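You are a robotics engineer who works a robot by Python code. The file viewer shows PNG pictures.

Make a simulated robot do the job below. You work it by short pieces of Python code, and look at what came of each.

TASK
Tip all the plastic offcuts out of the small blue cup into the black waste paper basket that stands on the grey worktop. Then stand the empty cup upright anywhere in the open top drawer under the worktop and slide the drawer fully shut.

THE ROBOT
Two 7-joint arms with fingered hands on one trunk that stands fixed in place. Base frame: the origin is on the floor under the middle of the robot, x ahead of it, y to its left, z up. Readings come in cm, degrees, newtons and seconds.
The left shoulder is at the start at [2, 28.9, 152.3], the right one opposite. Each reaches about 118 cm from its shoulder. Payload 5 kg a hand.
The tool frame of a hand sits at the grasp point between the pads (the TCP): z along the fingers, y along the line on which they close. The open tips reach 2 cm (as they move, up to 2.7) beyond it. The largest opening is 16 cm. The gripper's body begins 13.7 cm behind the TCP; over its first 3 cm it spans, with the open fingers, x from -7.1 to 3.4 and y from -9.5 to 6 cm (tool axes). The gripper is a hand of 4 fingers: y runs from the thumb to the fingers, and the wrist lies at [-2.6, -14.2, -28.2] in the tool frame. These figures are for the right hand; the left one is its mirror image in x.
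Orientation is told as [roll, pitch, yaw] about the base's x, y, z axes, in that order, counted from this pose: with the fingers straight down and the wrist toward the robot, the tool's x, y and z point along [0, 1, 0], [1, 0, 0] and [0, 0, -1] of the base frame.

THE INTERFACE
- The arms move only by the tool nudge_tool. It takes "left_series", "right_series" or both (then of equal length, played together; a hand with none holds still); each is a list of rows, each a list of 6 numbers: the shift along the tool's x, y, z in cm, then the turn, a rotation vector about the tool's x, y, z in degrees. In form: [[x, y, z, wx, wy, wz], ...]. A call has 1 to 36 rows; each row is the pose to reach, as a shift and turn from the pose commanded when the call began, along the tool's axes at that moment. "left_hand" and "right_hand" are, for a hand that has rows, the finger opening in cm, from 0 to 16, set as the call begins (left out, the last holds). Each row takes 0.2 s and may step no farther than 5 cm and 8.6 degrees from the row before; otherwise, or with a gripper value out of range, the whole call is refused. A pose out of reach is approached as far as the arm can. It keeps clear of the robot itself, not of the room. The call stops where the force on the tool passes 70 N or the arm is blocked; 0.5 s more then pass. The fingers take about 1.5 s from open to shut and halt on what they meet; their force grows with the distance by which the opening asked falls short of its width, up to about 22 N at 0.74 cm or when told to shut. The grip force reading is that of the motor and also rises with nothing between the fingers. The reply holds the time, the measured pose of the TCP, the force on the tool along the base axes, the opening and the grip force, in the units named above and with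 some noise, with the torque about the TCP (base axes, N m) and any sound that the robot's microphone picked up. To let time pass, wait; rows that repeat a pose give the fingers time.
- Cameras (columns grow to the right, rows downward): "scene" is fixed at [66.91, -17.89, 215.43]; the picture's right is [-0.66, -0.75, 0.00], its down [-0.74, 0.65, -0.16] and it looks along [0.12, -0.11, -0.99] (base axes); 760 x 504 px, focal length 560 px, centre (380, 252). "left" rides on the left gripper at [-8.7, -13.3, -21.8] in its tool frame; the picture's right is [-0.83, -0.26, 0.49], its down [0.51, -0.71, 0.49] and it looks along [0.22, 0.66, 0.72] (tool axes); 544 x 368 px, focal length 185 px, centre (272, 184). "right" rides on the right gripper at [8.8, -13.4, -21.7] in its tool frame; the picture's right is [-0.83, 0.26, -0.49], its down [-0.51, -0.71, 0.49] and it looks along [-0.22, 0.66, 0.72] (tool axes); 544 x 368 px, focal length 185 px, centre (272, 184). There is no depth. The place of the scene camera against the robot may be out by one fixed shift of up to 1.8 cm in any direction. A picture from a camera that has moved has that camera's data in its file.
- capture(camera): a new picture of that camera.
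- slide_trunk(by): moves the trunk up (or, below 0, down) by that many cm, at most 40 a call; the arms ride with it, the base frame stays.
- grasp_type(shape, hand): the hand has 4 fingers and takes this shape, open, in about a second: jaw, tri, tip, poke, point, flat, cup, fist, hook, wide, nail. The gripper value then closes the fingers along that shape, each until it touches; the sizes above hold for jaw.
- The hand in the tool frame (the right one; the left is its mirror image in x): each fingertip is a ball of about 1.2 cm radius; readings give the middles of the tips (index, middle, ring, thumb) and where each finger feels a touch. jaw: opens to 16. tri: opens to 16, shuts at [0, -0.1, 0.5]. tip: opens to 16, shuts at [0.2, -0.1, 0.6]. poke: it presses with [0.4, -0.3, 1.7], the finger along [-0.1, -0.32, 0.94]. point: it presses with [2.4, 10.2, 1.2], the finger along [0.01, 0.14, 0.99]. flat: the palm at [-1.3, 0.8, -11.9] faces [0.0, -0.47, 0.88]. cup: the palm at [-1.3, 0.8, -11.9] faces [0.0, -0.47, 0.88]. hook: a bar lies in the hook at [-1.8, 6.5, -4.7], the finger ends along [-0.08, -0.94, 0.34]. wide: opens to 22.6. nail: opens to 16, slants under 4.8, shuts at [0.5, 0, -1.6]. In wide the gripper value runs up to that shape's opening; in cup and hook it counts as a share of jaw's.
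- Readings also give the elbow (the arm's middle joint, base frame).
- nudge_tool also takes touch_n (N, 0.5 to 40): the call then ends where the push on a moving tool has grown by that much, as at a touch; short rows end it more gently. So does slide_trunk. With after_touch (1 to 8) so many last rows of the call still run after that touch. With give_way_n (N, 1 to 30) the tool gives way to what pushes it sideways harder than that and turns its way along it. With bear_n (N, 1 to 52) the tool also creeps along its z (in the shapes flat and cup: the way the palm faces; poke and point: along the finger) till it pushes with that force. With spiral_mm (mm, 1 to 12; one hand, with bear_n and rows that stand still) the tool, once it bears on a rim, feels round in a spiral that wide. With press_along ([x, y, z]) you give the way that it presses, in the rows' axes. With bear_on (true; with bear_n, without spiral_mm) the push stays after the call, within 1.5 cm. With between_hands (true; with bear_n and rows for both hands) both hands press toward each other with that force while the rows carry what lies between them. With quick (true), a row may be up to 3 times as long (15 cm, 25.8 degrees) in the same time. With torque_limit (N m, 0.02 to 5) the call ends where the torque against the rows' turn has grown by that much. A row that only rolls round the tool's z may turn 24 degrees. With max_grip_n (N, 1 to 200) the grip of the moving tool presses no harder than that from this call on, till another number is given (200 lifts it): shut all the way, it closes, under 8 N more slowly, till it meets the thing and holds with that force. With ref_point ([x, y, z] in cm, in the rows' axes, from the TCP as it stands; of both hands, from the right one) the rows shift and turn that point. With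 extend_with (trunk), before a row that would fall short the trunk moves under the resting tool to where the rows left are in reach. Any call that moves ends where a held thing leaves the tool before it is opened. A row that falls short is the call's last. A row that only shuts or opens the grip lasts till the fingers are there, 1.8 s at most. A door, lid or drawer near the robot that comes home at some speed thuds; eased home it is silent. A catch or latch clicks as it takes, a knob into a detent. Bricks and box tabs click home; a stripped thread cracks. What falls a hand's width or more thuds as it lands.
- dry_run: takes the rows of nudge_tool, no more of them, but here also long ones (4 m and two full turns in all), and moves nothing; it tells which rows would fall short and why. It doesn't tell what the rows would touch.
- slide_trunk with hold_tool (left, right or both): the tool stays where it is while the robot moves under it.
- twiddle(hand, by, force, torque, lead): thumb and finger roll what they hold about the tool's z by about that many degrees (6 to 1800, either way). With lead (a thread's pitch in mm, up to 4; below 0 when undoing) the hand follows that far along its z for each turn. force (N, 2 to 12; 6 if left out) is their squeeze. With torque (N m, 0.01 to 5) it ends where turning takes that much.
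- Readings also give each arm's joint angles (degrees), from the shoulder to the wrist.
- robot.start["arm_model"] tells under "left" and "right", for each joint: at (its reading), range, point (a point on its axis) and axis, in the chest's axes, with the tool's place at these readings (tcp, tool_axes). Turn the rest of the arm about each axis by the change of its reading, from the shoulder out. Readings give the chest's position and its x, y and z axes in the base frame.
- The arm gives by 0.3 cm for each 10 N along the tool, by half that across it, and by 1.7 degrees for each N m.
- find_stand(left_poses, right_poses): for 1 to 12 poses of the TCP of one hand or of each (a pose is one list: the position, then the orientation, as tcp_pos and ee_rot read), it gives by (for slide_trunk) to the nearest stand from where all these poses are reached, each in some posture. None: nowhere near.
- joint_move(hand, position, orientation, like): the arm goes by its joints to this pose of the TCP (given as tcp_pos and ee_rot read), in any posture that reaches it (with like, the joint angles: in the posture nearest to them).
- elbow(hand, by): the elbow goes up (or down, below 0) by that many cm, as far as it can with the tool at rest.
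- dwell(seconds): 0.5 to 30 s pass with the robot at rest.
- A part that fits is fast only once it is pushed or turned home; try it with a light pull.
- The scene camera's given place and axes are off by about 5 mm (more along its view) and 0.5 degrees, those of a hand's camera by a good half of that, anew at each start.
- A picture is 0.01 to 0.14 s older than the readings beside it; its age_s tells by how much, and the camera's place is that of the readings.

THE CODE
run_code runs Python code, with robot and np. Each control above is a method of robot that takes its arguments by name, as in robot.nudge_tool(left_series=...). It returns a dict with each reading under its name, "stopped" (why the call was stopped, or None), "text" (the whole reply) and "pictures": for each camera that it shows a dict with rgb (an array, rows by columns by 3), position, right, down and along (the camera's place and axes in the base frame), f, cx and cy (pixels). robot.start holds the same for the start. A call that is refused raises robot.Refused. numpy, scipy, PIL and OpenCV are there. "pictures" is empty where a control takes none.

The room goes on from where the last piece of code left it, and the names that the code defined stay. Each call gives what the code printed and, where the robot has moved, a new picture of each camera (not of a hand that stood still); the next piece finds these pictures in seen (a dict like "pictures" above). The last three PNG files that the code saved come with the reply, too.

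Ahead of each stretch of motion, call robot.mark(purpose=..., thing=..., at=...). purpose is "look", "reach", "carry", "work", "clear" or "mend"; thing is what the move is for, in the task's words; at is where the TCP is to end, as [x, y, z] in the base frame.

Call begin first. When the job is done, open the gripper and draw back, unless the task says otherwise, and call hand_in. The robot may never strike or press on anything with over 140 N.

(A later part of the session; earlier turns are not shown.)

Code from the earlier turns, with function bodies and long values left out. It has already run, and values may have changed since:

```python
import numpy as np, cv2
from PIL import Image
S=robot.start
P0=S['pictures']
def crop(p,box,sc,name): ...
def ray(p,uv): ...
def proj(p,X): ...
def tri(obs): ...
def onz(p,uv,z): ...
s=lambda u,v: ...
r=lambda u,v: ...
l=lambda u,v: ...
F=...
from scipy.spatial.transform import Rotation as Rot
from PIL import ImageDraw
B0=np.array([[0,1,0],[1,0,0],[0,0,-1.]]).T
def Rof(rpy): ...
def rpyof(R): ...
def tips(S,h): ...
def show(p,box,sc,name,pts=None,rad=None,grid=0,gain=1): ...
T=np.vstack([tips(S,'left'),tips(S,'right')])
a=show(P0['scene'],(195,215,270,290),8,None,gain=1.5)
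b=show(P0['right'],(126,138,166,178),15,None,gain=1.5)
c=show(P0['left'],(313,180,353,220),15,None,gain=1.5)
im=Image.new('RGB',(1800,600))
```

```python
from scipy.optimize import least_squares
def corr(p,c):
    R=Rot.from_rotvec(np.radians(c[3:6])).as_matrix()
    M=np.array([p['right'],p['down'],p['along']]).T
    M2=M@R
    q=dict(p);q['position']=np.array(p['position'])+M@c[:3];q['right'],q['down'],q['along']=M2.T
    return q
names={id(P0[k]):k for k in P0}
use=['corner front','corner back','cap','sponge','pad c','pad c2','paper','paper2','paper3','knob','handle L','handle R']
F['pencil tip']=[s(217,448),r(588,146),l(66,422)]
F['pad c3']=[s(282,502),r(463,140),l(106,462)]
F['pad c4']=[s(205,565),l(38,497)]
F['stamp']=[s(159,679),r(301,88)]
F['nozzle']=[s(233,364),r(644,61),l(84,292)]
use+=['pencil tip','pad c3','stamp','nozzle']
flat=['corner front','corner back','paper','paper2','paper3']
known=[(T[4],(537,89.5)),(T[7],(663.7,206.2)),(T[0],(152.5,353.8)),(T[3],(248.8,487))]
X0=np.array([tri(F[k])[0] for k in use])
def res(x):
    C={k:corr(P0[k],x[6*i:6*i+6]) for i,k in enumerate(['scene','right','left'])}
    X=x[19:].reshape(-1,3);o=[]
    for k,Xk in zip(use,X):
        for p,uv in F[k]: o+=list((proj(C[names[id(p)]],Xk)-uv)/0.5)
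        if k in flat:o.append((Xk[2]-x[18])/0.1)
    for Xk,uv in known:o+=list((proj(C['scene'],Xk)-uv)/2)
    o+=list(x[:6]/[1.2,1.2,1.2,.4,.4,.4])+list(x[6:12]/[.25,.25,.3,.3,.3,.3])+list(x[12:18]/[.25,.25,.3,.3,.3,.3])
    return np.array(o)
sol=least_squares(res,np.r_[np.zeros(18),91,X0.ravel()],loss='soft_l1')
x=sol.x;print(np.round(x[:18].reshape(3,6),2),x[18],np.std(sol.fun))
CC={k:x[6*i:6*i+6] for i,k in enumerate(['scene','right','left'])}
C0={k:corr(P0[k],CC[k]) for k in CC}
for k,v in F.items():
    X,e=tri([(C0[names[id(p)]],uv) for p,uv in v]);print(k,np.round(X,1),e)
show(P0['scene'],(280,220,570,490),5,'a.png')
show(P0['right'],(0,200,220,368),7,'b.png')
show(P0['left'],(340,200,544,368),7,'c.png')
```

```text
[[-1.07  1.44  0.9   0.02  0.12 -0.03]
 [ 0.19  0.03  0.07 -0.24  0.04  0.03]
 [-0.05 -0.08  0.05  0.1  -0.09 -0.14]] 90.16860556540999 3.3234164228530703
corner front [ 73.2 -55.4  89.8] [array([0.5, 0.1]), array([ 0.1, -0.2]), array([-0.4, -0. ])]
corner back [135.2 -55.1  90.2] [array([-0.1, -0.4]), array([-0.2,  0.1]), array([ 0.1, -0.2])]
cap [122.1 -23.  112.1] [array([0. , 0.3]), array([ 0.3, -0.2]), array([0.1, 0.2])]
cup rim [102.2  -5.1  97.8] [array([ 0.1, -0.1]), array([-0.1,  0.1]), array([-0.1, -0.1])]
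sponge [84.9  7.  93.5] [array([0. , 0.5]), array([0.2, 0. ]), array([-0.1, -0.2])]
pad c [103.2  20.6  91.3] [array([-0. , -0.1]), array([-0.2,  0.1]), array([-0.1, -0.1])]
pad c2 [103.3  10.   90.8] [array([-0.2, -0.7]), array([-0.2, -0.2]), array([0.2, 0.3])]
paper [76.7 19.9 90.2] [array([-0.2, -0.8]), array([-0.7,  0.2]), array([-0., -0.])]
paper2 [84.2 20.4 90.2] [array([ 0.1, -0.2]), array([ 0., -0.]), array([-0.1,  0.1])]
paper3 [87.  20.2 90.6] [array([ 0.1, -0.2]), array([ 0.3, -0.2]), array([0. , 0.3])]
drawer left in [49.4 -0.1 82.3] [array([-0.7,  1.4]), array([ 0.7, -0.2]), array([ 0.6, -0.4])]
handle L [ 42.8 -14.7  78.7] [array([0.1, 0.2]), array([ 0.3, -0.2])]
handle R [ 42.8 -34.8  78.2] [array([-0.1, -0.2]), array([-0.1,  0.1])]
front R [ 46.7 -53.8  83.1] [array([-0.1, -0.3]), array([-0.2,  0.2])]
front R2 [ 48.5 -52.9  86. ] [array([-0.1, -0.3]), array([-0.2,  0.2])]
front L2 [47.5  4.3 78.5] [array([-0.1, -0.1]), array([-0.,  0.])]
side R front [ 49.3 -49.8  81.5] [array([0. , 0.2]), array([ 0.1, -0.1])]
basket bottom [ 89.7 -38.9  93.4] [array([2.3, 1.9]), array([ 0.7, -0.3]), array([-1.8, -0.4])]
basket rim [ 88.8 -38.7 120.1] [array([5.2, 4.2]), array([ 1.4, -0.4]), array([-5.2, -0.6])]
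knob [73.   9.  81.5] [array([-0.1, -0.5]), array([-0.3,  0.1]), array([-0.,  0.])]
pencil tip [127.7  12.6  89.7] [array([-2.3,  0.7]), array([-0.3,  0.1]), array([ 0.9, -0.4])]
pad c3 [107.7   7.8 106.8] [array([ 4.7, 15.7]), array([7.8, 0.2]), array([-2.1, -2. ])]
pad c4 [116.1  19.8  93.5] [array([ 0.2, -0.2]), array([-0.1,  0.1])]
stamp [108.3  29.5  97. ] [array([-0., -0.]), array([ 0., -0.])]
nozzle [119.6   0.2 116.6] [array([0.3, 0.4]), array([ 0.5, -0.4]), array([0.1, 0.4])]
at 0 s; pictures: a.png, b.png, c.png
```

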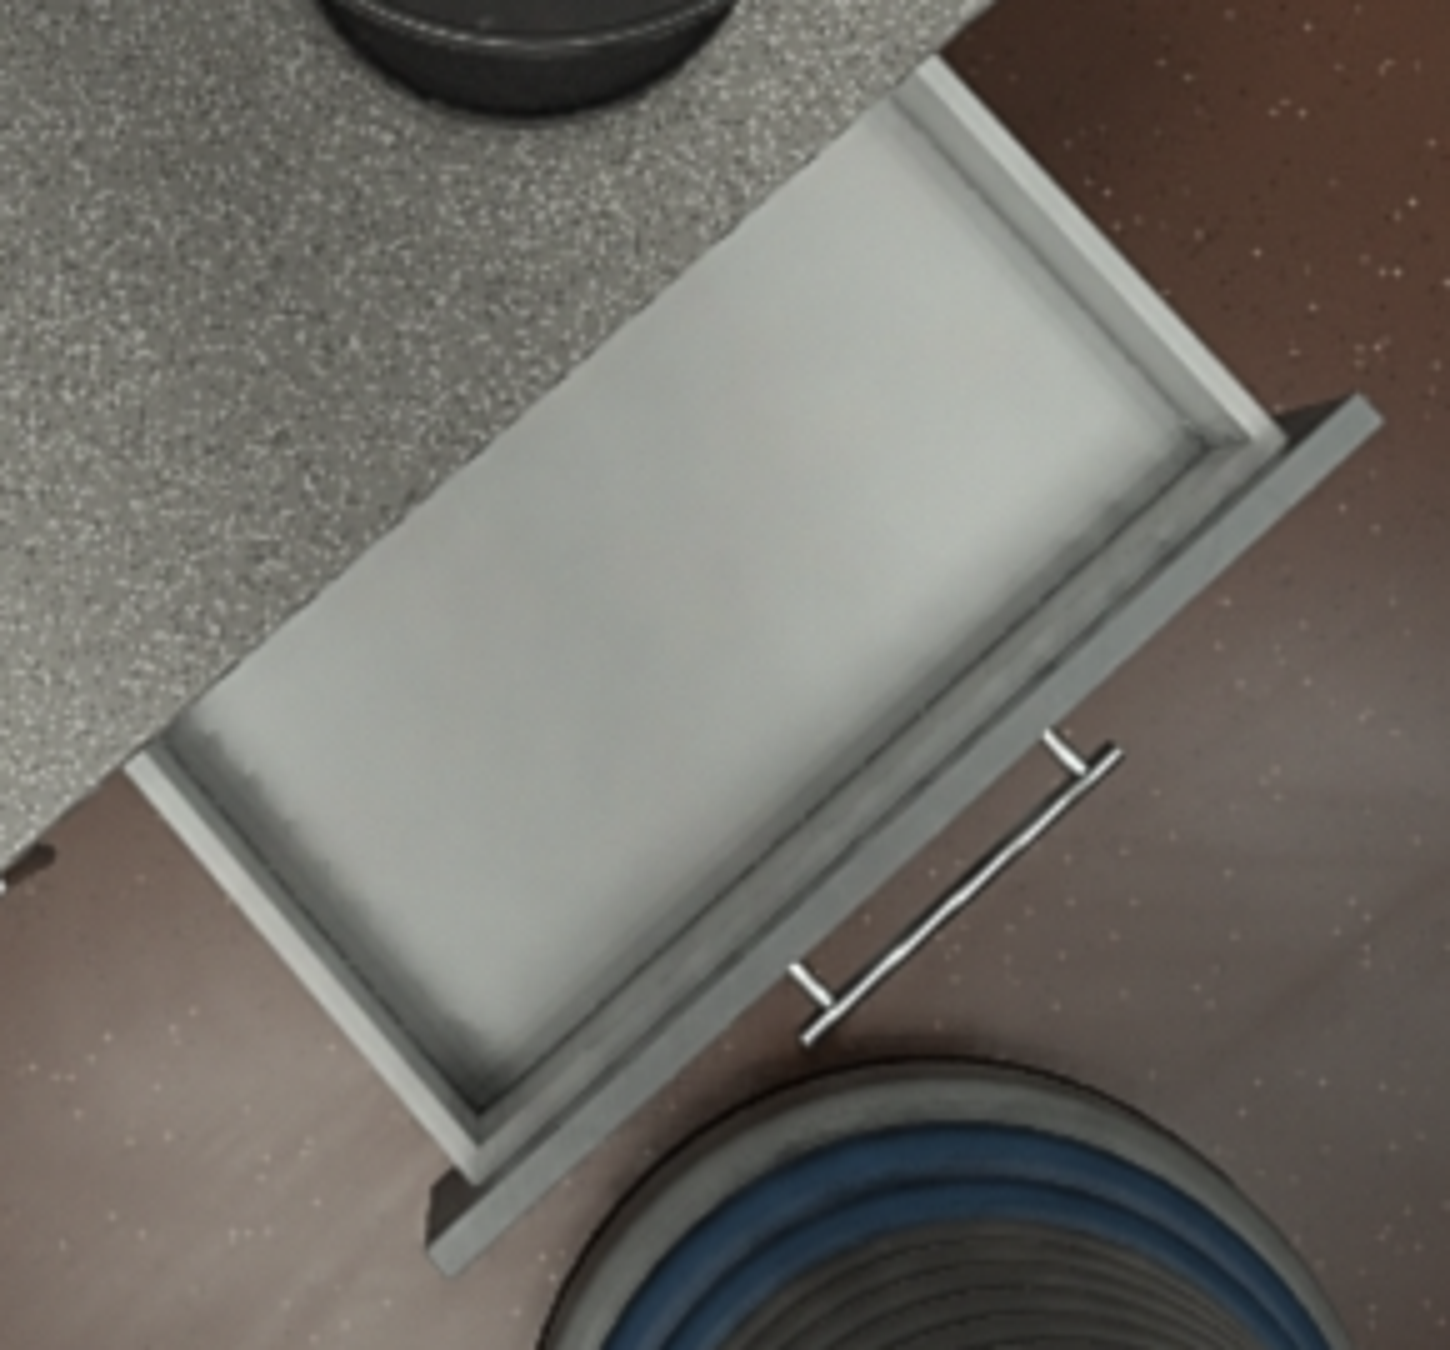

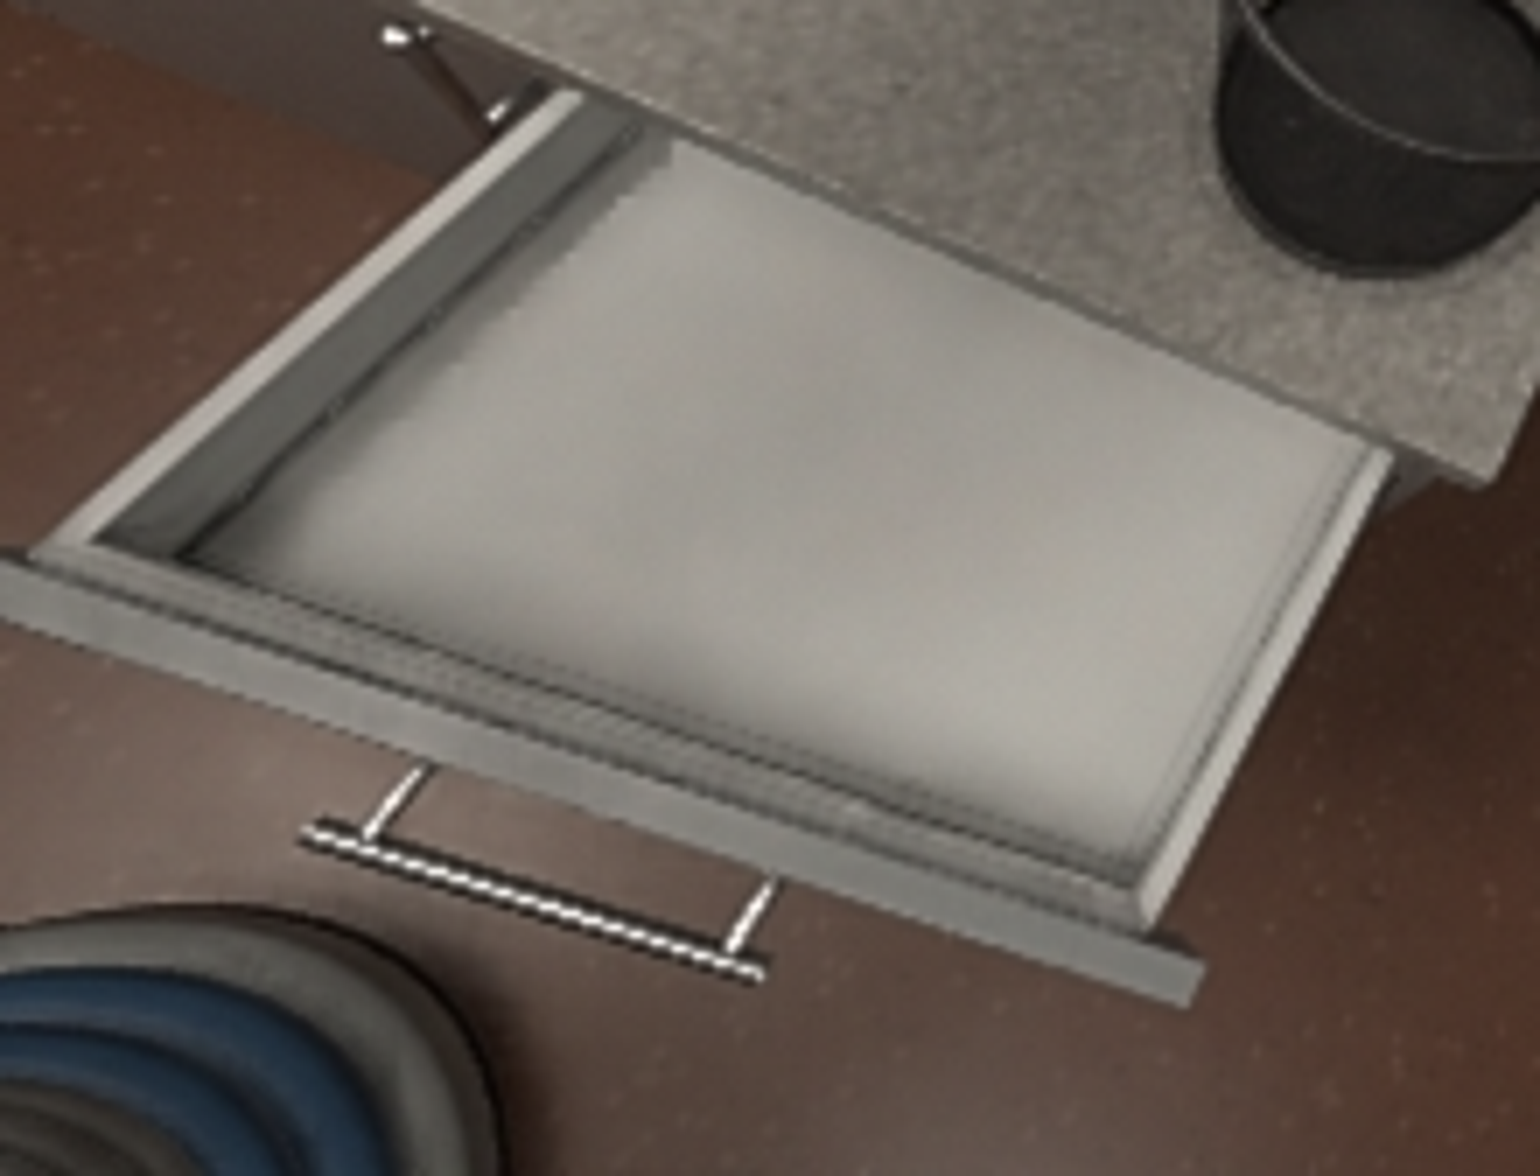

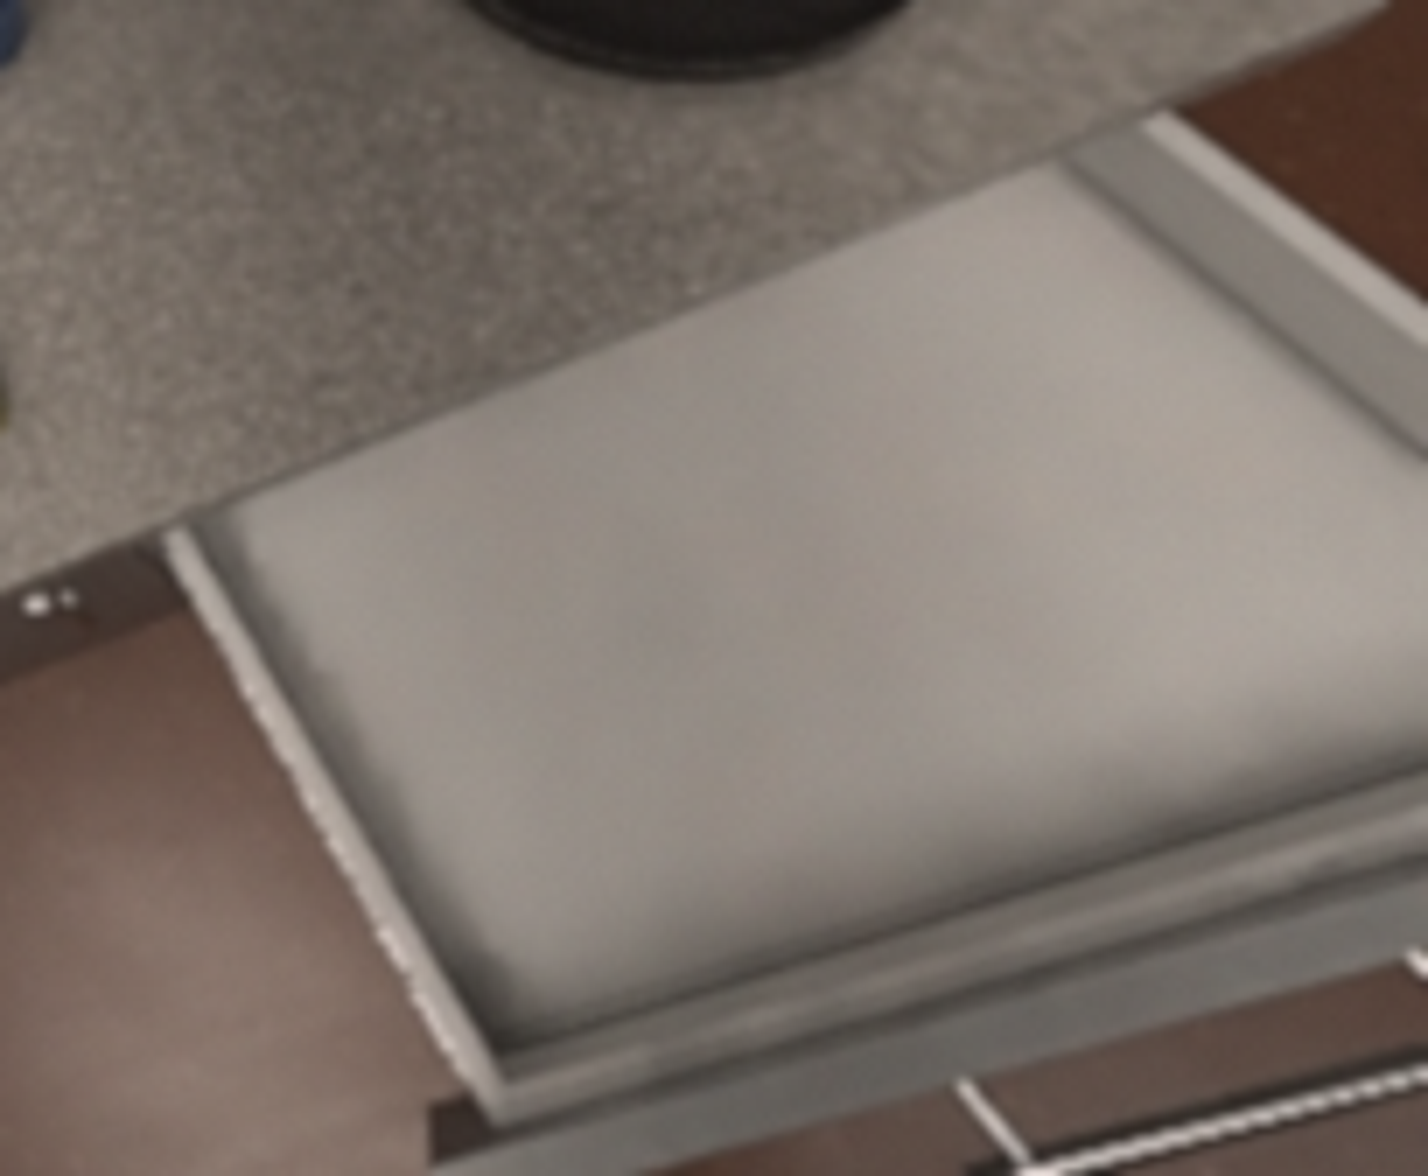

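```python
sc=C0['scene'];rc=C0['right'];lc=C0['left']
s5=lambda u,v:(sc,np.array([280+u/5,220+v/5]))
r7=lambda u,v:(rc,np.array([u/7,200+v/7]))
l7=lambda u,v:(lc,np.array([340+u/7,200+v/7]))
D={'front top R out':[s5(1384,420),r7(1190,1008)],'front top R in':[s5(1362,394),r7(1206,962)],
'front top L in':[s5(427,1247),l7(430,1165)],
'box in top L':[s5(481,1143),r7(92,541),l7(508,1083)],
'box in top R':[s5(1245,442),r7(1138,887)],
'box out top L':[s5(474,1183),r7(28,553),l7(495,1128)],
'box out top R':[s5(1286,440),r7(1148,932)],
'handleL':[s5(806,1042),r7(301,832)],'handleR':[s5(1120,747),r7(765,972)]}
for k,v in D.items():
    X,e=tri(v);print(k,np.round(X,1),e)
def ony(o_,y):
    o,d=ray(*o_);return o+d*(y-o[1])/d[1]
print('left floor edge',[np.round(ony(r7(*q),-0.6),1) for q in [(185,553),(330,415),(540,215),(635,130)]])
print('right floor edge',[np.round(ony(l7(*q),-48.9),1) for q in [(1060,162),(1250,320),(1425,455)]])
print('right floor edge scene',[np.round(ony(s5(*q),-48.9),1) for q in [(890,97),(1205,440)]])
# circles
def fitcirc(obs,x0):
    def f(x):
        return np.concatenate([[ (np.linalg.norm(onz(p,uv,x[2])[:2]-x[:2])-x[3])*p['f']/np.linalg.norm(x[:3]-p['position'])] for p,uv in obs])
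    q=least_squares(f,x0);return np.round(q.x,2),np.round(np.std(q.fun),2)
s2=lambda u,v:(sc,np.array([u/2,v/2]));r4=lambda u,v:(rc,np.array([u/4,v/4+80]));l4=lambda u,v:(lc,np.array([u/4+270,v/4+80]))
print('basket rim',fitcirc([s2(*q) for q in [(774,182),(631,318),(918,318),(770,457),(675,217),(880,225),(675,420),(875,415)]]+[r4(*q) for q in [(830,316),(700,425),(991,460),(855,571),(750,533),(945,357)]]+[l4(*q) for q in [(790,74),(489,238),(1026,205),(720,374),(600,118),(940,323)]],[89,-39,120,12]))
cs=lambda u,v:(sc,np.array([195+u/8,215+v/8]));cr=lambda u,v:(rc,np.array([126+u/15,138+v/15]));cl=lambda u,v:(lc,np.array([313+u/15-80+0,180+v/15])) 
cl=lambda u,v:(lc,np.array([313+(u-1200)/15,180+v/15]));cr=lambda u,v:(rc,np.array([126+(u-600)/15,138+v/15]))
print('cup rim',fitcirc([cs(*q) for q in [(260,138),(98,300),(250,462),(420,295),(145,185),(378,190),(145,420)]]+[cr(*q) for q in [(880,118),(720,225),(1065,250),(900,360),(790,330),(1010,155)]]+[cl(*q) for q in [(1510,130),(1348,270),(1645,250),(1480,398),(1390,170)]],[102,-5,98,4]))
def circ(c,r,n=40):
    t=np.linspace(0,2*np.pi,n,endpoint=False);return np.c_[c[0]+r*np.cos(t),c[1]+r*np.sin(t),np.full(n,c[2])]
pts=np.vstack([circ([102.2,-5.1,97.8],4.1),circ([102.2,-5.1,90.2],3.2)])
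a=show(sc,(195,215,270,290),8,None,pts,gain=1.5); b=show(rc,(126,138,166,178),15,None,pts,gain=1.5); c=show(lc,(313,180,353,220),15,None,pts,gain=1.5)
im=Image.new('RGB',(1800,600));im.paste(a,(0,0));im.paste(b,(600,0));im.paste(c,(1200,0));im.save('c.png')
for k,q in {'spray':[s2(360,395),r4(675,240),l4(195,375)],'spraytop':[s2(285,328),r4(688,82),l4(125,265)],'glass':[s2(573,168),r4(923,328),l4(427,186)]}.items(): print(k,np.round(tri(q)[0],1))
print([np.round(onz(*s2(*q),90.2),1) for q in [(355,438),(417,385),(330,425),(385,342)]])
print([np.round(onz(*s2(*q),93),1) for q in [(432,685),(486,655),(527,725),(474,758)]])
```

```text
front top R out [ 46.7 -53.5  84.4] [array([-0.1, -0.4]), array([-0.2,  0.2])]
front top R in [ 48.6 -52.8  86.9] [array([-0.1, -0.5]), array([-0.3,  0.3])]
front top L in [48.2  3.9 83.6] [array([-0.1, -0.2]), array([0. , 0.1])]
box in top L [49.8 -0.7 82.7] [array([-0., -0.]), array([-0.2,  0.1]), array([-0.1, -0.2])]
box in top R [ 50.1 -48.4  83. ] [array([-0.3, -1. ]), array([-0.6,  0.6])]
box out top L [48.7  0.7 82.7] [array([-0.1,  0.1]), array([-0.5,  0.3]), array([-0.1, -0.5])]
box out top R [ 48.7 -50.1  81.9] [array([-0.2, -0.5]), array([-0.3,  0.3])]
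handleL [ 42.8 -14.6  79.5] [array([-0.1, -0.1]), array([-0. ,  0.1])]
handleR [ 42.9 -34.8  79.1] [array([-0. , -0.1]), array([-0.,  0.])]
left floor edge [array([50.2, -0.6, 74.6]), array([57. , -0.6, 74.9]), array([68.8, -0.6, 75.4]), array([74.9, -0.6, 75. ])]
right floor edge [array([ 74.5, -48.9,  75.2]), array([ 65.6, -48.9,  75. ]), array([ 59. , -48.9,  75.6])]
right floor edge scene [array([ 73.4, -48.9,  74.2]), array([ 50.2, -48.9,  74.4])]
basket rim (array([ 90.34, -38.84, 119.25,  12.7 ]), np.float64(0.56))
cup rim (array([102.31,  -4.94,  97.62,   4.29]), np.float64(0.34))
spray [120.2  -5.   92.7]
spraytop [118.5  -5.1 118.1]
glass [122. -38. 100.]
[array([117.9,  -0.5,  90.2]), array([118.2,  -9.6,  90.2]), array([121. ,   0.7,  90.2]), array([124.6, -10. ,  90.2])]
[array([90. ,  9.5, 93. ]), array([88.7,  3.2, 93. ]), array([80.1,  4.6, 93. ]), array([81.1, 10.9, 93. ])]
at 0 s; pictures: c.png
```

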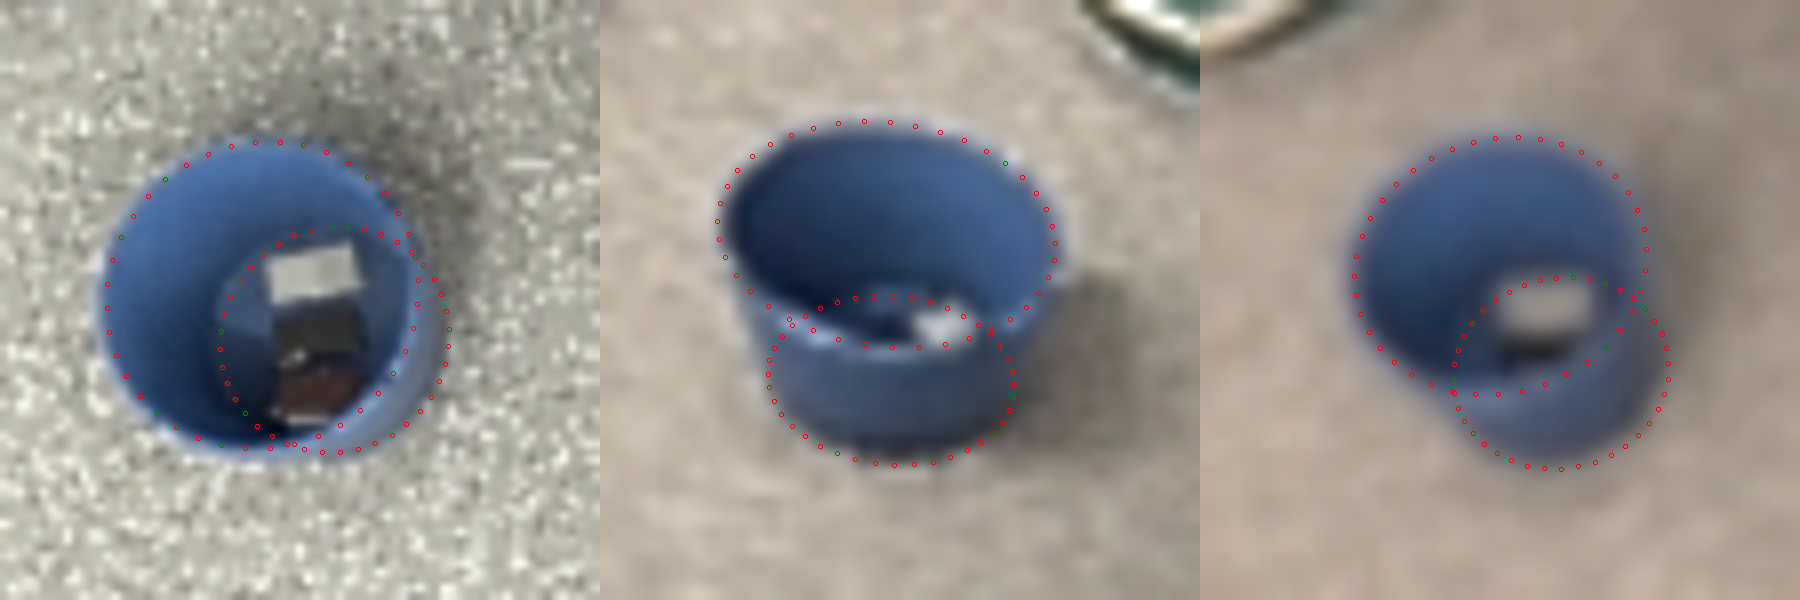

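```python
AM=S['arm_model'];CH=np.array(S['chest position']);CA=np.array(S['chest axes']).T
def fk(h,q,dz=0):
    m=AM[h];R=np.eye(3);t=np.zeros(3);pts=[];ax=[]
    for a,p,q0,qi in zip(m['axis'],m['point'],m['at'],q):
        a=np.array(a)/np.linalg.norm(a);p=np.array(p)
        pts.append(R@p+t);ax.append(R@a)
        Ri=Rot.from_rotvec(a*np.radians(qi-q0)).as_matrix()
        t=t+R@(p-Ri@p);R=R@Ri
    o=CH+[0,0,dz]
    return o+CA@(R@np.array(m['tcp'])+t),CA@R@np.array(m['tool_axes']).T,o+np.array(pts)@CA.T,np.array(ax)@CA.T
print(fk('right',AM['right']['at'])[:2])
def ik(h,p,R,q0,dz=0):
    rg=np.array(AM[h]['range']);q0=np.clip(q0,rg[:,0]+.1,rg[:,1]-.1)
    def f(q):
        P,Q,_,_=fk(h,q,dz)
        return np.r_[P-p,Rot.from_matrix(Q@R.T).as_rotvec()*57.3*.5,0.004*(q-q0)]
    s_=least_squares(f,q0,bounds=(rg[:,0],rg[:,1]));return s_.x,np.linalg.norm(s_.fun[:6])
def Rz(a):return Rot.from_euler('z',a,degrees=True).as_matrix()
def Rgrasp(az,al,h='right'):
    a=np.radians(al);z=np.array([np.cos(a),0,-np.sin(a)]);x=np.array([np.sin(a),0,np.cos(a)])*(1 if h=='right' else -1)
    return Rz(az)@np.c_[x,np.cross(z,x),z]
HAX=np.array([0,.61,.79]);HAX/=np.linalg.norm(HAX)
AL=50
U=np.array([np.cos(np.radians(AL)),0,-np.sin(np.radians(AL))])
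def Rh(az,el,rho):
    # hand axis at azimuth/elevation, rolled by rho (thumb down) from the most upright cup
    e1=U-(U@HAX)*HAX;e1/=np.linalg.norm(e1);e2=np.cross(HAX,e1); e2*=np.sign(e2[1])
    up=np.cos(np.radians(rho))*e1+np.sin(np.radians(rho))*e2
    a,e=np.radians([az,el]);hw=np.array([np.cos(a)*np.cos(e),np.sin(a)*np.cos(e),np.sin(e)]);uw=np.array([-np.cos(a)*np.sin(e),-np.sin(a)*np.sin(e),np.cos(e)])
    return np.c_[hw,uw,np.cross(hw,uw)]@np.c_[HAX,up,np.cross(HAX,up)].T
EL0=np.degrees(np.arcsin(U@HAX));print(EL0,rpyof(Rh(10,EL0,0)),Rh(10,EL0,0)[:,2])
def interp(p0,R0,p1,R1,n):
    rv=Rot.from_matrix(R0.T@R1).as_rotvec()
    return [(p0+(p1-p0)*t,R0@Rot.from_rotvec(rv*t).as_matrix()) for t in np.linspace(0,1,n+1)[1:]]
def sim(keys,dz,q=None,h='right'):
    q=np.array(AM[h]['at']) if q is None else q;p,R,_,_=fk(h,q,dz)
    for nm,p1,R1 in keys:
        p1=np.array(p1,float);em=0;j6=[]
        for pp,RR in interp(p,R,p1,R1,8):
            q,e=ik(h,pp,RR,q,dz);em=max(em,e);j6.append(q[5])
        p,R=p1,R1;pts=fk(h,q,dz)[2]
        print(nm,np.round(q),'err',round(em,1),'elb',np.round(pts[3]),'wr',np.round(pts[5]),'tilt',round(np.degrees(np.arccos(np.clip((R@U)[2],-1,1)))))
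for az in (0,12):
    print('az',az)
    sim([('pre',[92,-13,110],Rh(az,EL0,0)),('grasp',[102.2,-5,95.6],Rh(az,EL0,0)),('lift',[95,-15,125],Rh(az,EL0,0)),('over',[88,-38,130],Rh(0,-25,10)),
     ('p1',[88,-38,129],Rh(0,-10,70)),('p2',[88,-38,129],Rh(0,0,145)),('p1',[85,-36,130],Rh(0,-10,70)),('back',[64,-25,120],Rh(0,EL0,0)),('dr',[63,-22,80.4],Rh(0,EL0,0))],-12)
```

```text
(array([ 65.92409 , -48.830227, 156.523822]), array([[-1.23100000e-04,  9.99991000e-01,  6.00070000e-03],
       [ 1.00000693e+00,  1.72700000e-04, -1.20021000e-03],
       [-1.19930000e-03,  6.00112000e-03, -9.99997930e-01]]))
-37.324481006429494 [ 40.           0.         -29.77611701] [ 0.31921617  0.55792199 -0.76604444]
az 0
pre [117.  12.  28.  86.  43.  29.  -9.] err 0.0 elb [ 43. -37. 157.] wr [ 68. -19. 130.] tilt 0
grasp [ 92.  -4.  25.  44.  65.  20. -28.] err 0.0 elb [ 47. -25. 138.] wr [ 78. -11. 115.] tilt 0
lift [129.  10.  23.  81.  77.  20. -37.] err 0.0 elb [ 38. -35. 166.] wr [ 71. -21. 145.] tilt 0
over [139.  43.  24.  99.  32.  24. -32.] err 0.0 elb [ 27. -58. 164.] wr [ 61. -44. 145.] tilt 15
p1 [139.  34.  17. 106.  -2.  41. -52.] err 0.0 elb [ 29. -53. 166.] wr [ 59. -39. 141.] tilt 68
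p2 [132.   2.  -2. 109.  -3.  66. -90.] err 0.0 elb [ 37. -31. 168.] wr [ 57. -32. 132.] tilt 131
p1 [142.  34.  17. 111.   1.  44. -54.] err 0.0 elb [ 28. -53. 168.] wr [ 56. -37. 142.] tilt 68
back [141.  50.  29. 137.  36.  53. -19.] err 0.0 elb [ 23. -62. 162.] wr [ 40. -31. 140.] tilt 0
dr [ 84.  36.  35. 111.  -8.  65.   9.] err 0.0 elb [ 39. -53. 133.] wr [ 39. -28. 100.] tilt 0
az 12
pre [113.  20.  35.  83.  40.  20. -24.] err 0.0 elb [ 42. -43. 154.] wr [ 70. -24. 130.] tilt 0
grasp [ 92.  -6.  10.  40.  63.   1. -21.] err 0.0 elb [ 46. -24. 138.] wr [ 80. -16. 115.] tilt 0
lift [131.   3.   8.  78.  59.  -4. -17.] err 0.0 elb [ 38. -31. 167.] wr [ 73. -26. 145.] tilt 0
over [140.  40.  20.  99.  28.  22. -25.] err 0.0 elb [ 27. -57. 165.] wr [ 61. -44. 145.] tilt 15
p1 [140.  30.  13. 106.  -4.  41. -46.] err 0.0 elb [ 30. -51. 168.] wr [ 59. -39. 141.] tilt 68
p2 [132.  -3.  -6. 109.  -2.  66. -84.] err 0.0 elb [ 37. -27. 168.] wr [ 57. -32. 132.] tilt 131
p1 [143.  30.  13. 111.  -1.  44. -48.] err 0.0 elb [ 28. -51. 170.] wr [ 56. -37. 142.] tilt 68
back [144.  46.  25. 137.  34.  50. -15.] err 0.0 elb [ 23. -60. 164.] wr [ 40. -31. 140.] tilt 0
dr [ 85.  34.  32. 111.  -7.  65.  12.] err 0.0 elb [ 40. -52. 134.] wr [ 39. -28. 100.] tilt 0
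at 0 s; pictures: none, as the robot has not moved
```

```python
MW=np.diag([1,-1,1.]);MT=np.diag([-1,1,1.])
def RL(az,el,rho): return MW@Rh(-az,el,rho)@MT
UL=MT@U
def simL(keys,dz,q=None):
    h='left';q=np.array(AM[h]['at']) if q is None else np.array(q);p,R,_,_=fk(h,q,dz)
    for nm,p1,R1 in keys:
        p1=np.array(p1,float);em=0
        for pp,RR in interp(p,R,p1,R1,8):
            q,e=ik(h,pp-[1.1,0,-.5],RR,q,dz);em=max(em,e)
        p,R=p1,R1;pts=fk(h,q,dz)[2]
        print(nm,np.round(q),'err',round(em,1),'elb',np.round(pts[3]),'wr',np.round(pts[5]),'cam',np.round(p+R@[-8.7,-13.3,-21.8]),'tilt',round(np.degrees(np.arccos(np.clip((R@UL)[2],-1,1)))),np.round(rpyof(R)))
for dz in (-15,-20):
  for az in (-15,):
    print(dz,az)
    K=[('pre',[97,1,108],RL(az,EL0,0)),('grasp',[102.2,-5,95.6],RL(az,EL0,0)),('lift',[97,-10,125],RL(az,EL0,0)),('over',[88,-36,130],RL(-30,-25,10)),
     ('p1',[88,-36,129],RL(-30,-10,70)),('p2',[88,-36,129],RL(-30,0,145)),('p1',[85,-30,130],RL(-30,-10,70)),('back',[66,-15,120],RL(-20,EL0,0)),('dr',[63,-18,80.4],RL(-20,EL0,0))]
    simL(K,dz)
print(robot.find_stand(left_poses=[list(map(float,p))+list(map(float,rpyof(R))) for _,p,R in K]))
```

```text
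-15 -15
pre [117. -10.   7.  69. -22.   5.  73.] err 0.0 elb [ 43.  21. 154.] wr [ 75.  13. 128.] cam [ 82.   2. 130.] tilt 0 [-40.   0.  25.]
grasp [ 94. -14.   4.  38. -21.  -3.  73.] err 0.0 elb [ 45.  18. 137.] wr [ 80.   7. 116.] cam [ 87.  -4. 118.] tilt 0 [-40.   0.  25.]
lift [127. -16.  12.  61. -18. -13.  74.] err 0.0 elb [ 38.  16. 160.] wr [ 75.   2. 145.] cam [ 82.  -9. 147.] tilt 0 [-40.   0.  25.]
over [124. -23.  34.  54. -84. -13. 116.] err 0.0 elb [ 37.  10. 157.] wr [ 66. -17. 146.] cam [ 69. -30. 148.] tilt 15 [-41. -15.   5.]
p1 [ 122.  -23.   41.   61. -147.  -27.  112.] err 0.0 elb [ 37.   9. 156.] wr [ 62. -21. 141.] cam [ 62. -31. 134.] tilt 68 [ 21. -40. -47.]
p2 [ 110.  -23.   54.   61. -164.  -45.   34.] err 1.1 elb [ 40.   9. 149.] wr [ 57. -26. 133.] cam [ 65. -26. 120.] tilt 131 [ 91.   1. -82.]
p1 [ 105.   -2.   76.   77. -156.  -44.   77.] err 0.0 elb [ 45.  24. 148.] wr [ 59. -15. 142.] cam [ 59. -25. 135.] tilt 68 [ 21. -40. -47.]
back [  89.   19.   96.  115. -140.  -81.  131.] err 0.0 elb [ 45.  40. 137.] wr [ 45.  -1. 140.] cam [ 51. -13. 142.] tilt 0 [-40.   0.  20.]
dr [  82.    0.   49.   95. -164.  -62.  172.] err 1.4 elb [ 46.  26. 129.] wr [ 42.  -5. 102.] cam [ 48. -16. 103.] tilt 0 [-40.   0.  20.]
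-20 -15
pre [121.  -8.   9.  70. -23.   2.  72.] err 0.0 elb [ 42.  22. 152.] wr [ 75.  13. 128.] cam [ 82.   2. 130.] tilt 0 [-40.   0.  25.]
grasp [100. -14.   6.  44. -22.  -4.  73.] err 0.0 elb [ 45.  18. 136.] wr [ 80.   7. 116.] cam [ 87.  -4. 118.] tilt 0 [-40.   0.  25.]
lift [129. -14.  15.  59. -19. -18.  73.] err 0.0 elb [ 37.  17. 157.] wr [ 75.   2. 145.] cam [ 82.  -9. 147.] tilt 0 [-40.   0.  25.]
over [127. -23.  35.  52. -65. -15.  97.] err 0.0 elb [ 36.  10. 154.] wr [ 66. -17. 146.] cam [ 69. -30. 148.] tilt 15 [-41. -15.   5.]
p1 [ 126.  -23.   41.   59. -139.  -23.  106.] err 0.0 elb [ 36.   9. 154.] wr [ 62. -21. 141.] cam [ 62. -31. 134.] tilt 68 [ 21. -40. -47.]
p2 [ 114.  -23.   54.   61. -163.  -43.   35.] err 0.0 elb [ 39.   9. 147.] wr [ 57. -26. 132.] cam [ 65. -26. 120.] tilt 131 [ 91.   1. -82.]
p1 [ 106.   -1.   81.   75. -151.  -45.   69.] err 0.0 elb [ 45.  24. 144.] wr [ 59. -15. 142.] cam [ 59. -25. 135.] tilt 68 [ 21. -40. -47.]
back [  90.   19.  101.  114. -136.  -85.  127.] err 0.0 elb [ 45.  40. 133.] wr [ 45.  -1. 140.] cam [ 51. -13. 142.] tilt 0 [-40.   0.  20.]
dr [  86.    2.   51.  100. -164.  -64.  172.] err 0.4 elb [ 46.  28. 127.] wr [ 42.  -4. 101.] cam [ 48. -16. 103.] tilt 0 [-40.   0.  20.]
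{'stopped': None, 'text': 'by: None', 'by': None, 'pictures': {}}
at 0 s; pictures: scene
```

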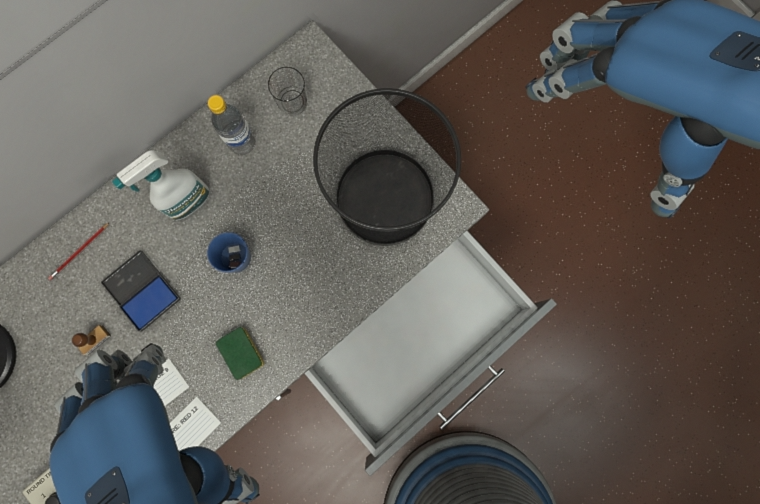

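```python
def pose(p,R):return list(map(float,p))+list(map(float,rpyof(R)))
for nm,p,R in K: print(nm,robot.find_stand(left_poses=[pose(p,R)])['text'])
for az in (-30,-45,-60):
    print(az,[robot.find_stand(left_poses=[pose([88,-35,129],RL(az,el,rho))])['text'] for el,rho in [(-25,10),(-10,70),(0,145)]])
az=5
KR=[('pre',[97,-10,110],Rh(az,EL0,0)),('grasp',[102.2,-5,95.6],Rh(az,EL0,0)),('lift',[100,-7,122],Rh(az,EL0,0)),('over',[88,-38,130],Rh(0,-25,10)),
     ('p1',[88,-38,129],Rh(0,-10,70)),('p2',[88,-38,129],Rh(0,0,145)),('back',[64,-25,120],Rh(0,EL0,0)),('dr',[63,-22,80.4],Rh(0,EL0,0))]
for nm,p,R in KR: print(nm,robot.find_stand(right_poses=[pose(p,R)])['text'])
print(robot.find_stand(right_poses=[pose(p,R) for _,p,R in KR])['text'])
def rel(p0,R0,p,R): return list(map(float,np.r_[R0.T@(np.array(p,float)-p0),np.degrees(Rot.from_matrix(R0.T@R).as_rotvec())]))
p0=np.array(S['right_tcp_pos']);R0=Rof(S['right_ee_rot'])
print(robot.dry_run(right_series=[rel(p0,R0,p,R) for p,R in [([90,-22,132],Rh(az,EL0,0)),([100,-7,122],Rh(az,EL0,0)),([102.2,-5,108],Rh(az,EL0,0)),([102.2,-5,95.6],Rh(az,EL0,0))]])['text'])
p0=np.array(S['left_tcp_pos']);R0=Rof(S['left_ee_rot'])
print(robot.dry_run(left_series=[rel(p0,R0,np.array(p)+[0,0,18],R) for _,p,R in K])['text'])
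```

```text
pre by: -20.0
grasp by: -40.0
lift by: 0.0
over by: 0.0
p1 by: -10.0
p2 by: -20.0
p1 by: -10.0
back by: 0.0
dr by: -10.0
-30 ['by: 0.0', 'by: -10.0', 'by: -20.0']
-45 ['by: -10.0', 'by: -10.0', 'by: -20.0']
-60 ['by: None', 'by: -10.0', 'by: -20.0']
pre by: -20.0
grasp by: -30.0
lift by: 0.0
over by: 0.0
p1 by: 0.0
p2 by: 0.0
back by: 0.0
dr by: 0.0
by: -20.0
right hand would fall short: row 4 (row 4: the arm is stretched; short by 1.0 cm and 0.0 degrees; the last pose is in reach with the trunk moved by -5.0 cm; with extend_with the robot looks for a place from which the rows are in reach)
right fingertips at the last pose, as now bent (base frame): [[110.4, -9.3, 96.0], [109.2, -11.2, 94.0], [107.8, -13.4, 92.6], [94.8, 0.4, 95.4]]
every row is in reach
left fingertips at the last pose, as now bent (base frame): [[71.8, -15.7, 98.9], [71.1, -13.6, 96.9], [70.3, -11.1, 95.5], [54.1, -21.0, 98.3]]
at 0 s; pictures: scene
```

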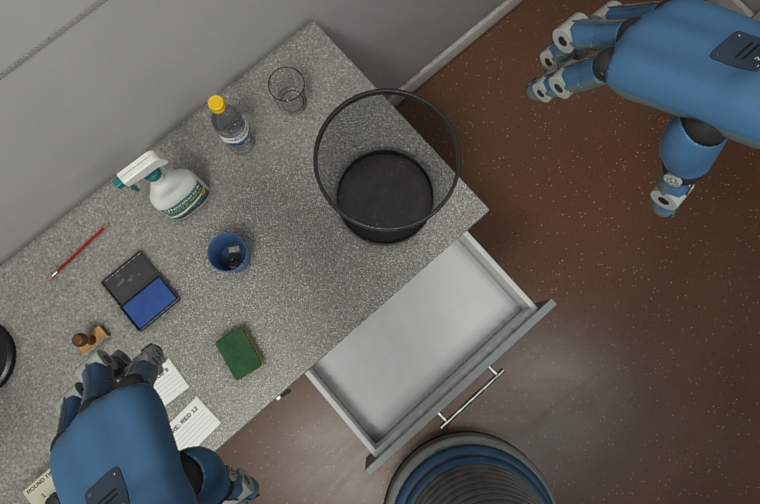

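```python
from scipy.interpolate import CubicSpline,PchipInterpolator
from scipy.spatial.transform import RotationSpline
def brief(r,h='left'):
    for k in r:
        if k.startswith(h) or k in('stopped','time') or 'sound' in k or 'trunk' in k: print(k,r[k])
def cur(r,h='left'): return np.array(r[h+'_tcp_pos'],float),Rof(r[h+'_ee_rot'])
def path(p0,R0,keys,v=3.6,w=6.5,ease=2.5):
    Ps=np.array([p0]+[k[0] for k in keys],float);Rs=Rot.from_matrix([R0]+[k[1] for k in keys])
    d=[max(np.linalg.norm(Ps[i+1]-Ps[i])/v,np.degrees((Rs[i].inv()*Rs[i+1]).magnitude())/w,1e-3) for i in range(len(keys))]
    t=np.r_[0,np.cumsum(d)];fp=PchipInterpolator(t,Ps);fr=RotationSpline(t,Rs)
    tt=np.linspace(0,t[-1],600);pp=fp(tt);rr=fr(tt)
    ds=np.maximum(np.linalg.norm(np.diff(pp,axis=0),axis=1)/v,np.degrees((rr[:-1].inv()*rr[1:]).magnitude())/w)
    sarc=np.r_[0,np.cumsum(ds)];n=int(np.ceil(sarc[-1]+ease))
    k=np.arange(n)+.5;sp=np.minimum(1,np.minimum(k,n-k)/max(ease,1e-6));ss=np.cumsum(sp)/sp.sum()*sarc[-1]
    ti=np.interp(ss,sarc,tt)
    return [(fp(a),fr(a).as_matrix()) for a in ti]
def rows(p0,R0,pl): return [rel(p0,R0,p,R) for p,R in pl]
RG=RL(-15,EL0,0);G=np.array([102.2,-5,95.6]);PRE=G-11*RG[:,2]
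robot.mark(purpose='reach',thing='small blue cup',at=list(map(float,G)))
r1=robot.slide_trunk(by=-20)
r1=robot.grasp_type(shape='tri',hand='left');print(r1['text'])
p0,R0=cur(r1);pl=path(p0,R0,[(PRE,RG)])
print(len(pl),robot.dry_run(left_series=rows(p0,R0,pl+[(G,RG)]))['text'])
```

```text
time: 4.1
left_tcp_pos: [73.85, 5.21, 129.07]
left_ee_rot: [0.0, 0.1, 0.1]
left_wrist_force: [-0.5, 0.9, 0.4]
left_torque: [0.0, 0.0, 0.02]
left_finger_gap: 15.78
left_finger_force: 0.1
left_shape: tri
left_fingertips: [[-1.48, 9.15, 0.56], [1.46, 9.23, 0.59], [4.43, -1.1, -8.32], [0.0, -9.32, 0.25]]
left_joint angles: [155.1, -2.7, 24.5, 90.7, -37.3, -35.0, 46.4]
left_elbow: [23.59, 25.35, 171.6]
right_tcp_pos: [67.12, -49.09, 135.87]
right_ee_rot: [0.2, 0.2, 0.1]
right_wrist_force: [-0.7, -0.1, -0.6]
right_torque: [0.01, 0.01, -0.03]
right_finger_gap: 15.94
right_finger_force: 0.0
right_shape: jaw
right_fingertips: [[1.11, 9.08, 0.49], [-1.85, 9.16, 0.61], [-4.82, 9.3, -0.03], [-0.08, -9.36, 0.28]]
right_joint angles: [164.9, 1.9, -28.0, 94.7, 32.8, -40.8, -45.3]
right_elbow: [16.22, -32.09, 174.84]
trunk travel left (down, up): [-32.5, 36.5]
chest position: [0.85, -0.24, 132.37]
chest axes: [[1.0, 0.0, -0.0069], [0.0, 1.0, 0.0021], [0.0069, -0.0021, 1.0]]
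13 every row is in reach
left fingertips at the last pose, as now bent (base frame): [[111.1, -2.5, 96.3], [110.2, -0.4, 94.3], [97.5, 2.6, 99.3], [93.8, -9.0, 95.5]]
at 4 s; pictures: scene, right, left
```

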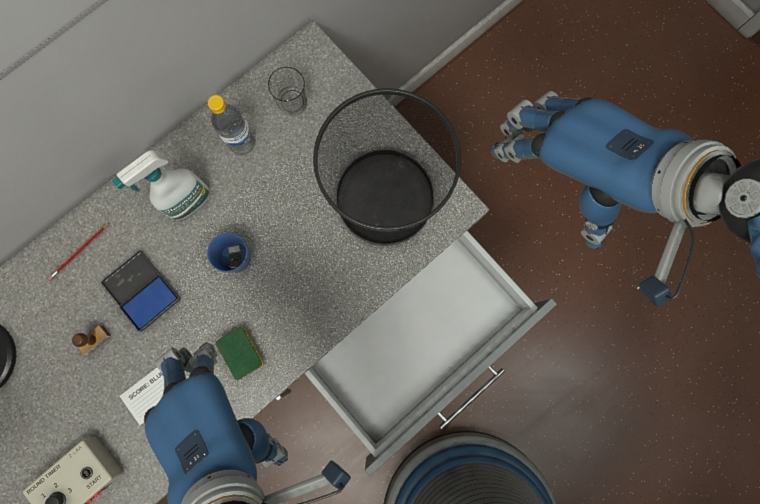

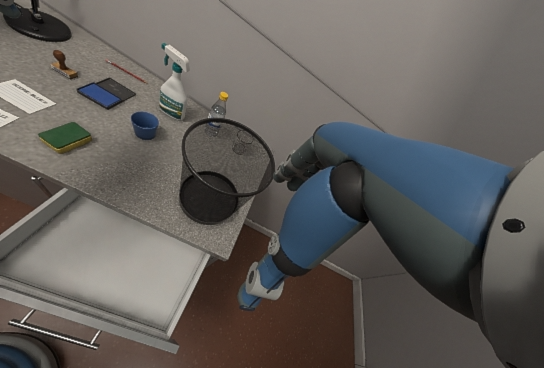

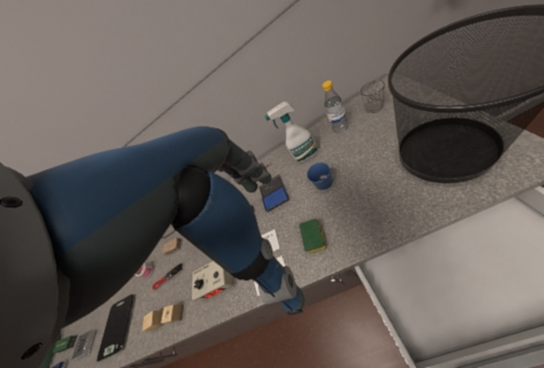

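```python
r2=robot.nudge_tool(left_series=rows(p0,R0,pl),left_hand=13);brief(r2)
def cam(r,k):
    p=r['pictures'][k] if k in r['pictures'] else robot.capture(camera=k)['pictures'][k]
    return corr(p,CC[k])
L2=cam(r2,'left')
pts=np.vstack([circ([102.2,-5.0,97.7],4.25),circ([102.2,-5.0,90.2],3.2)])
u=proj(L2,[102.2,-5,95]).astype(int);print(u)
show(L2,(u[0]-60,u[1]-60,u[0]+60,u[1]+60),8,'a.png',pts,gain=1.6)
```

```text
stopped None
time 8.1
left_tcp_pos [99.28, 1.53, 104.35]
left_ee_rot [-40.0, -0.2, 24.6]
left_wrist_force [-0.6, 0.4, 0.1]
left_torque [0.03, 0.02, 0.0]
left_finger_gap 13.01
left_finger_force 0.0
left_shape tri
left_fingertips [[-1.51, 7.68, 0.77], [1.43, 7.72, 0.53], [4.43, -1.15, -8.74], [-0.04, -7.9, 0.51]]
left_joint angles [114.9, -7.5, 9.4, 63.9, -21.7, 1.9, 68.7]
left_elbow [43.72, 22.53, 148.12]
left joints allow a turn about the tool's z of [30.0, -50.0]
trunk travel left (down, up) [-32.5, 36.5]
[298 246]
at 8 s; pictures: scene, left, a.png
```

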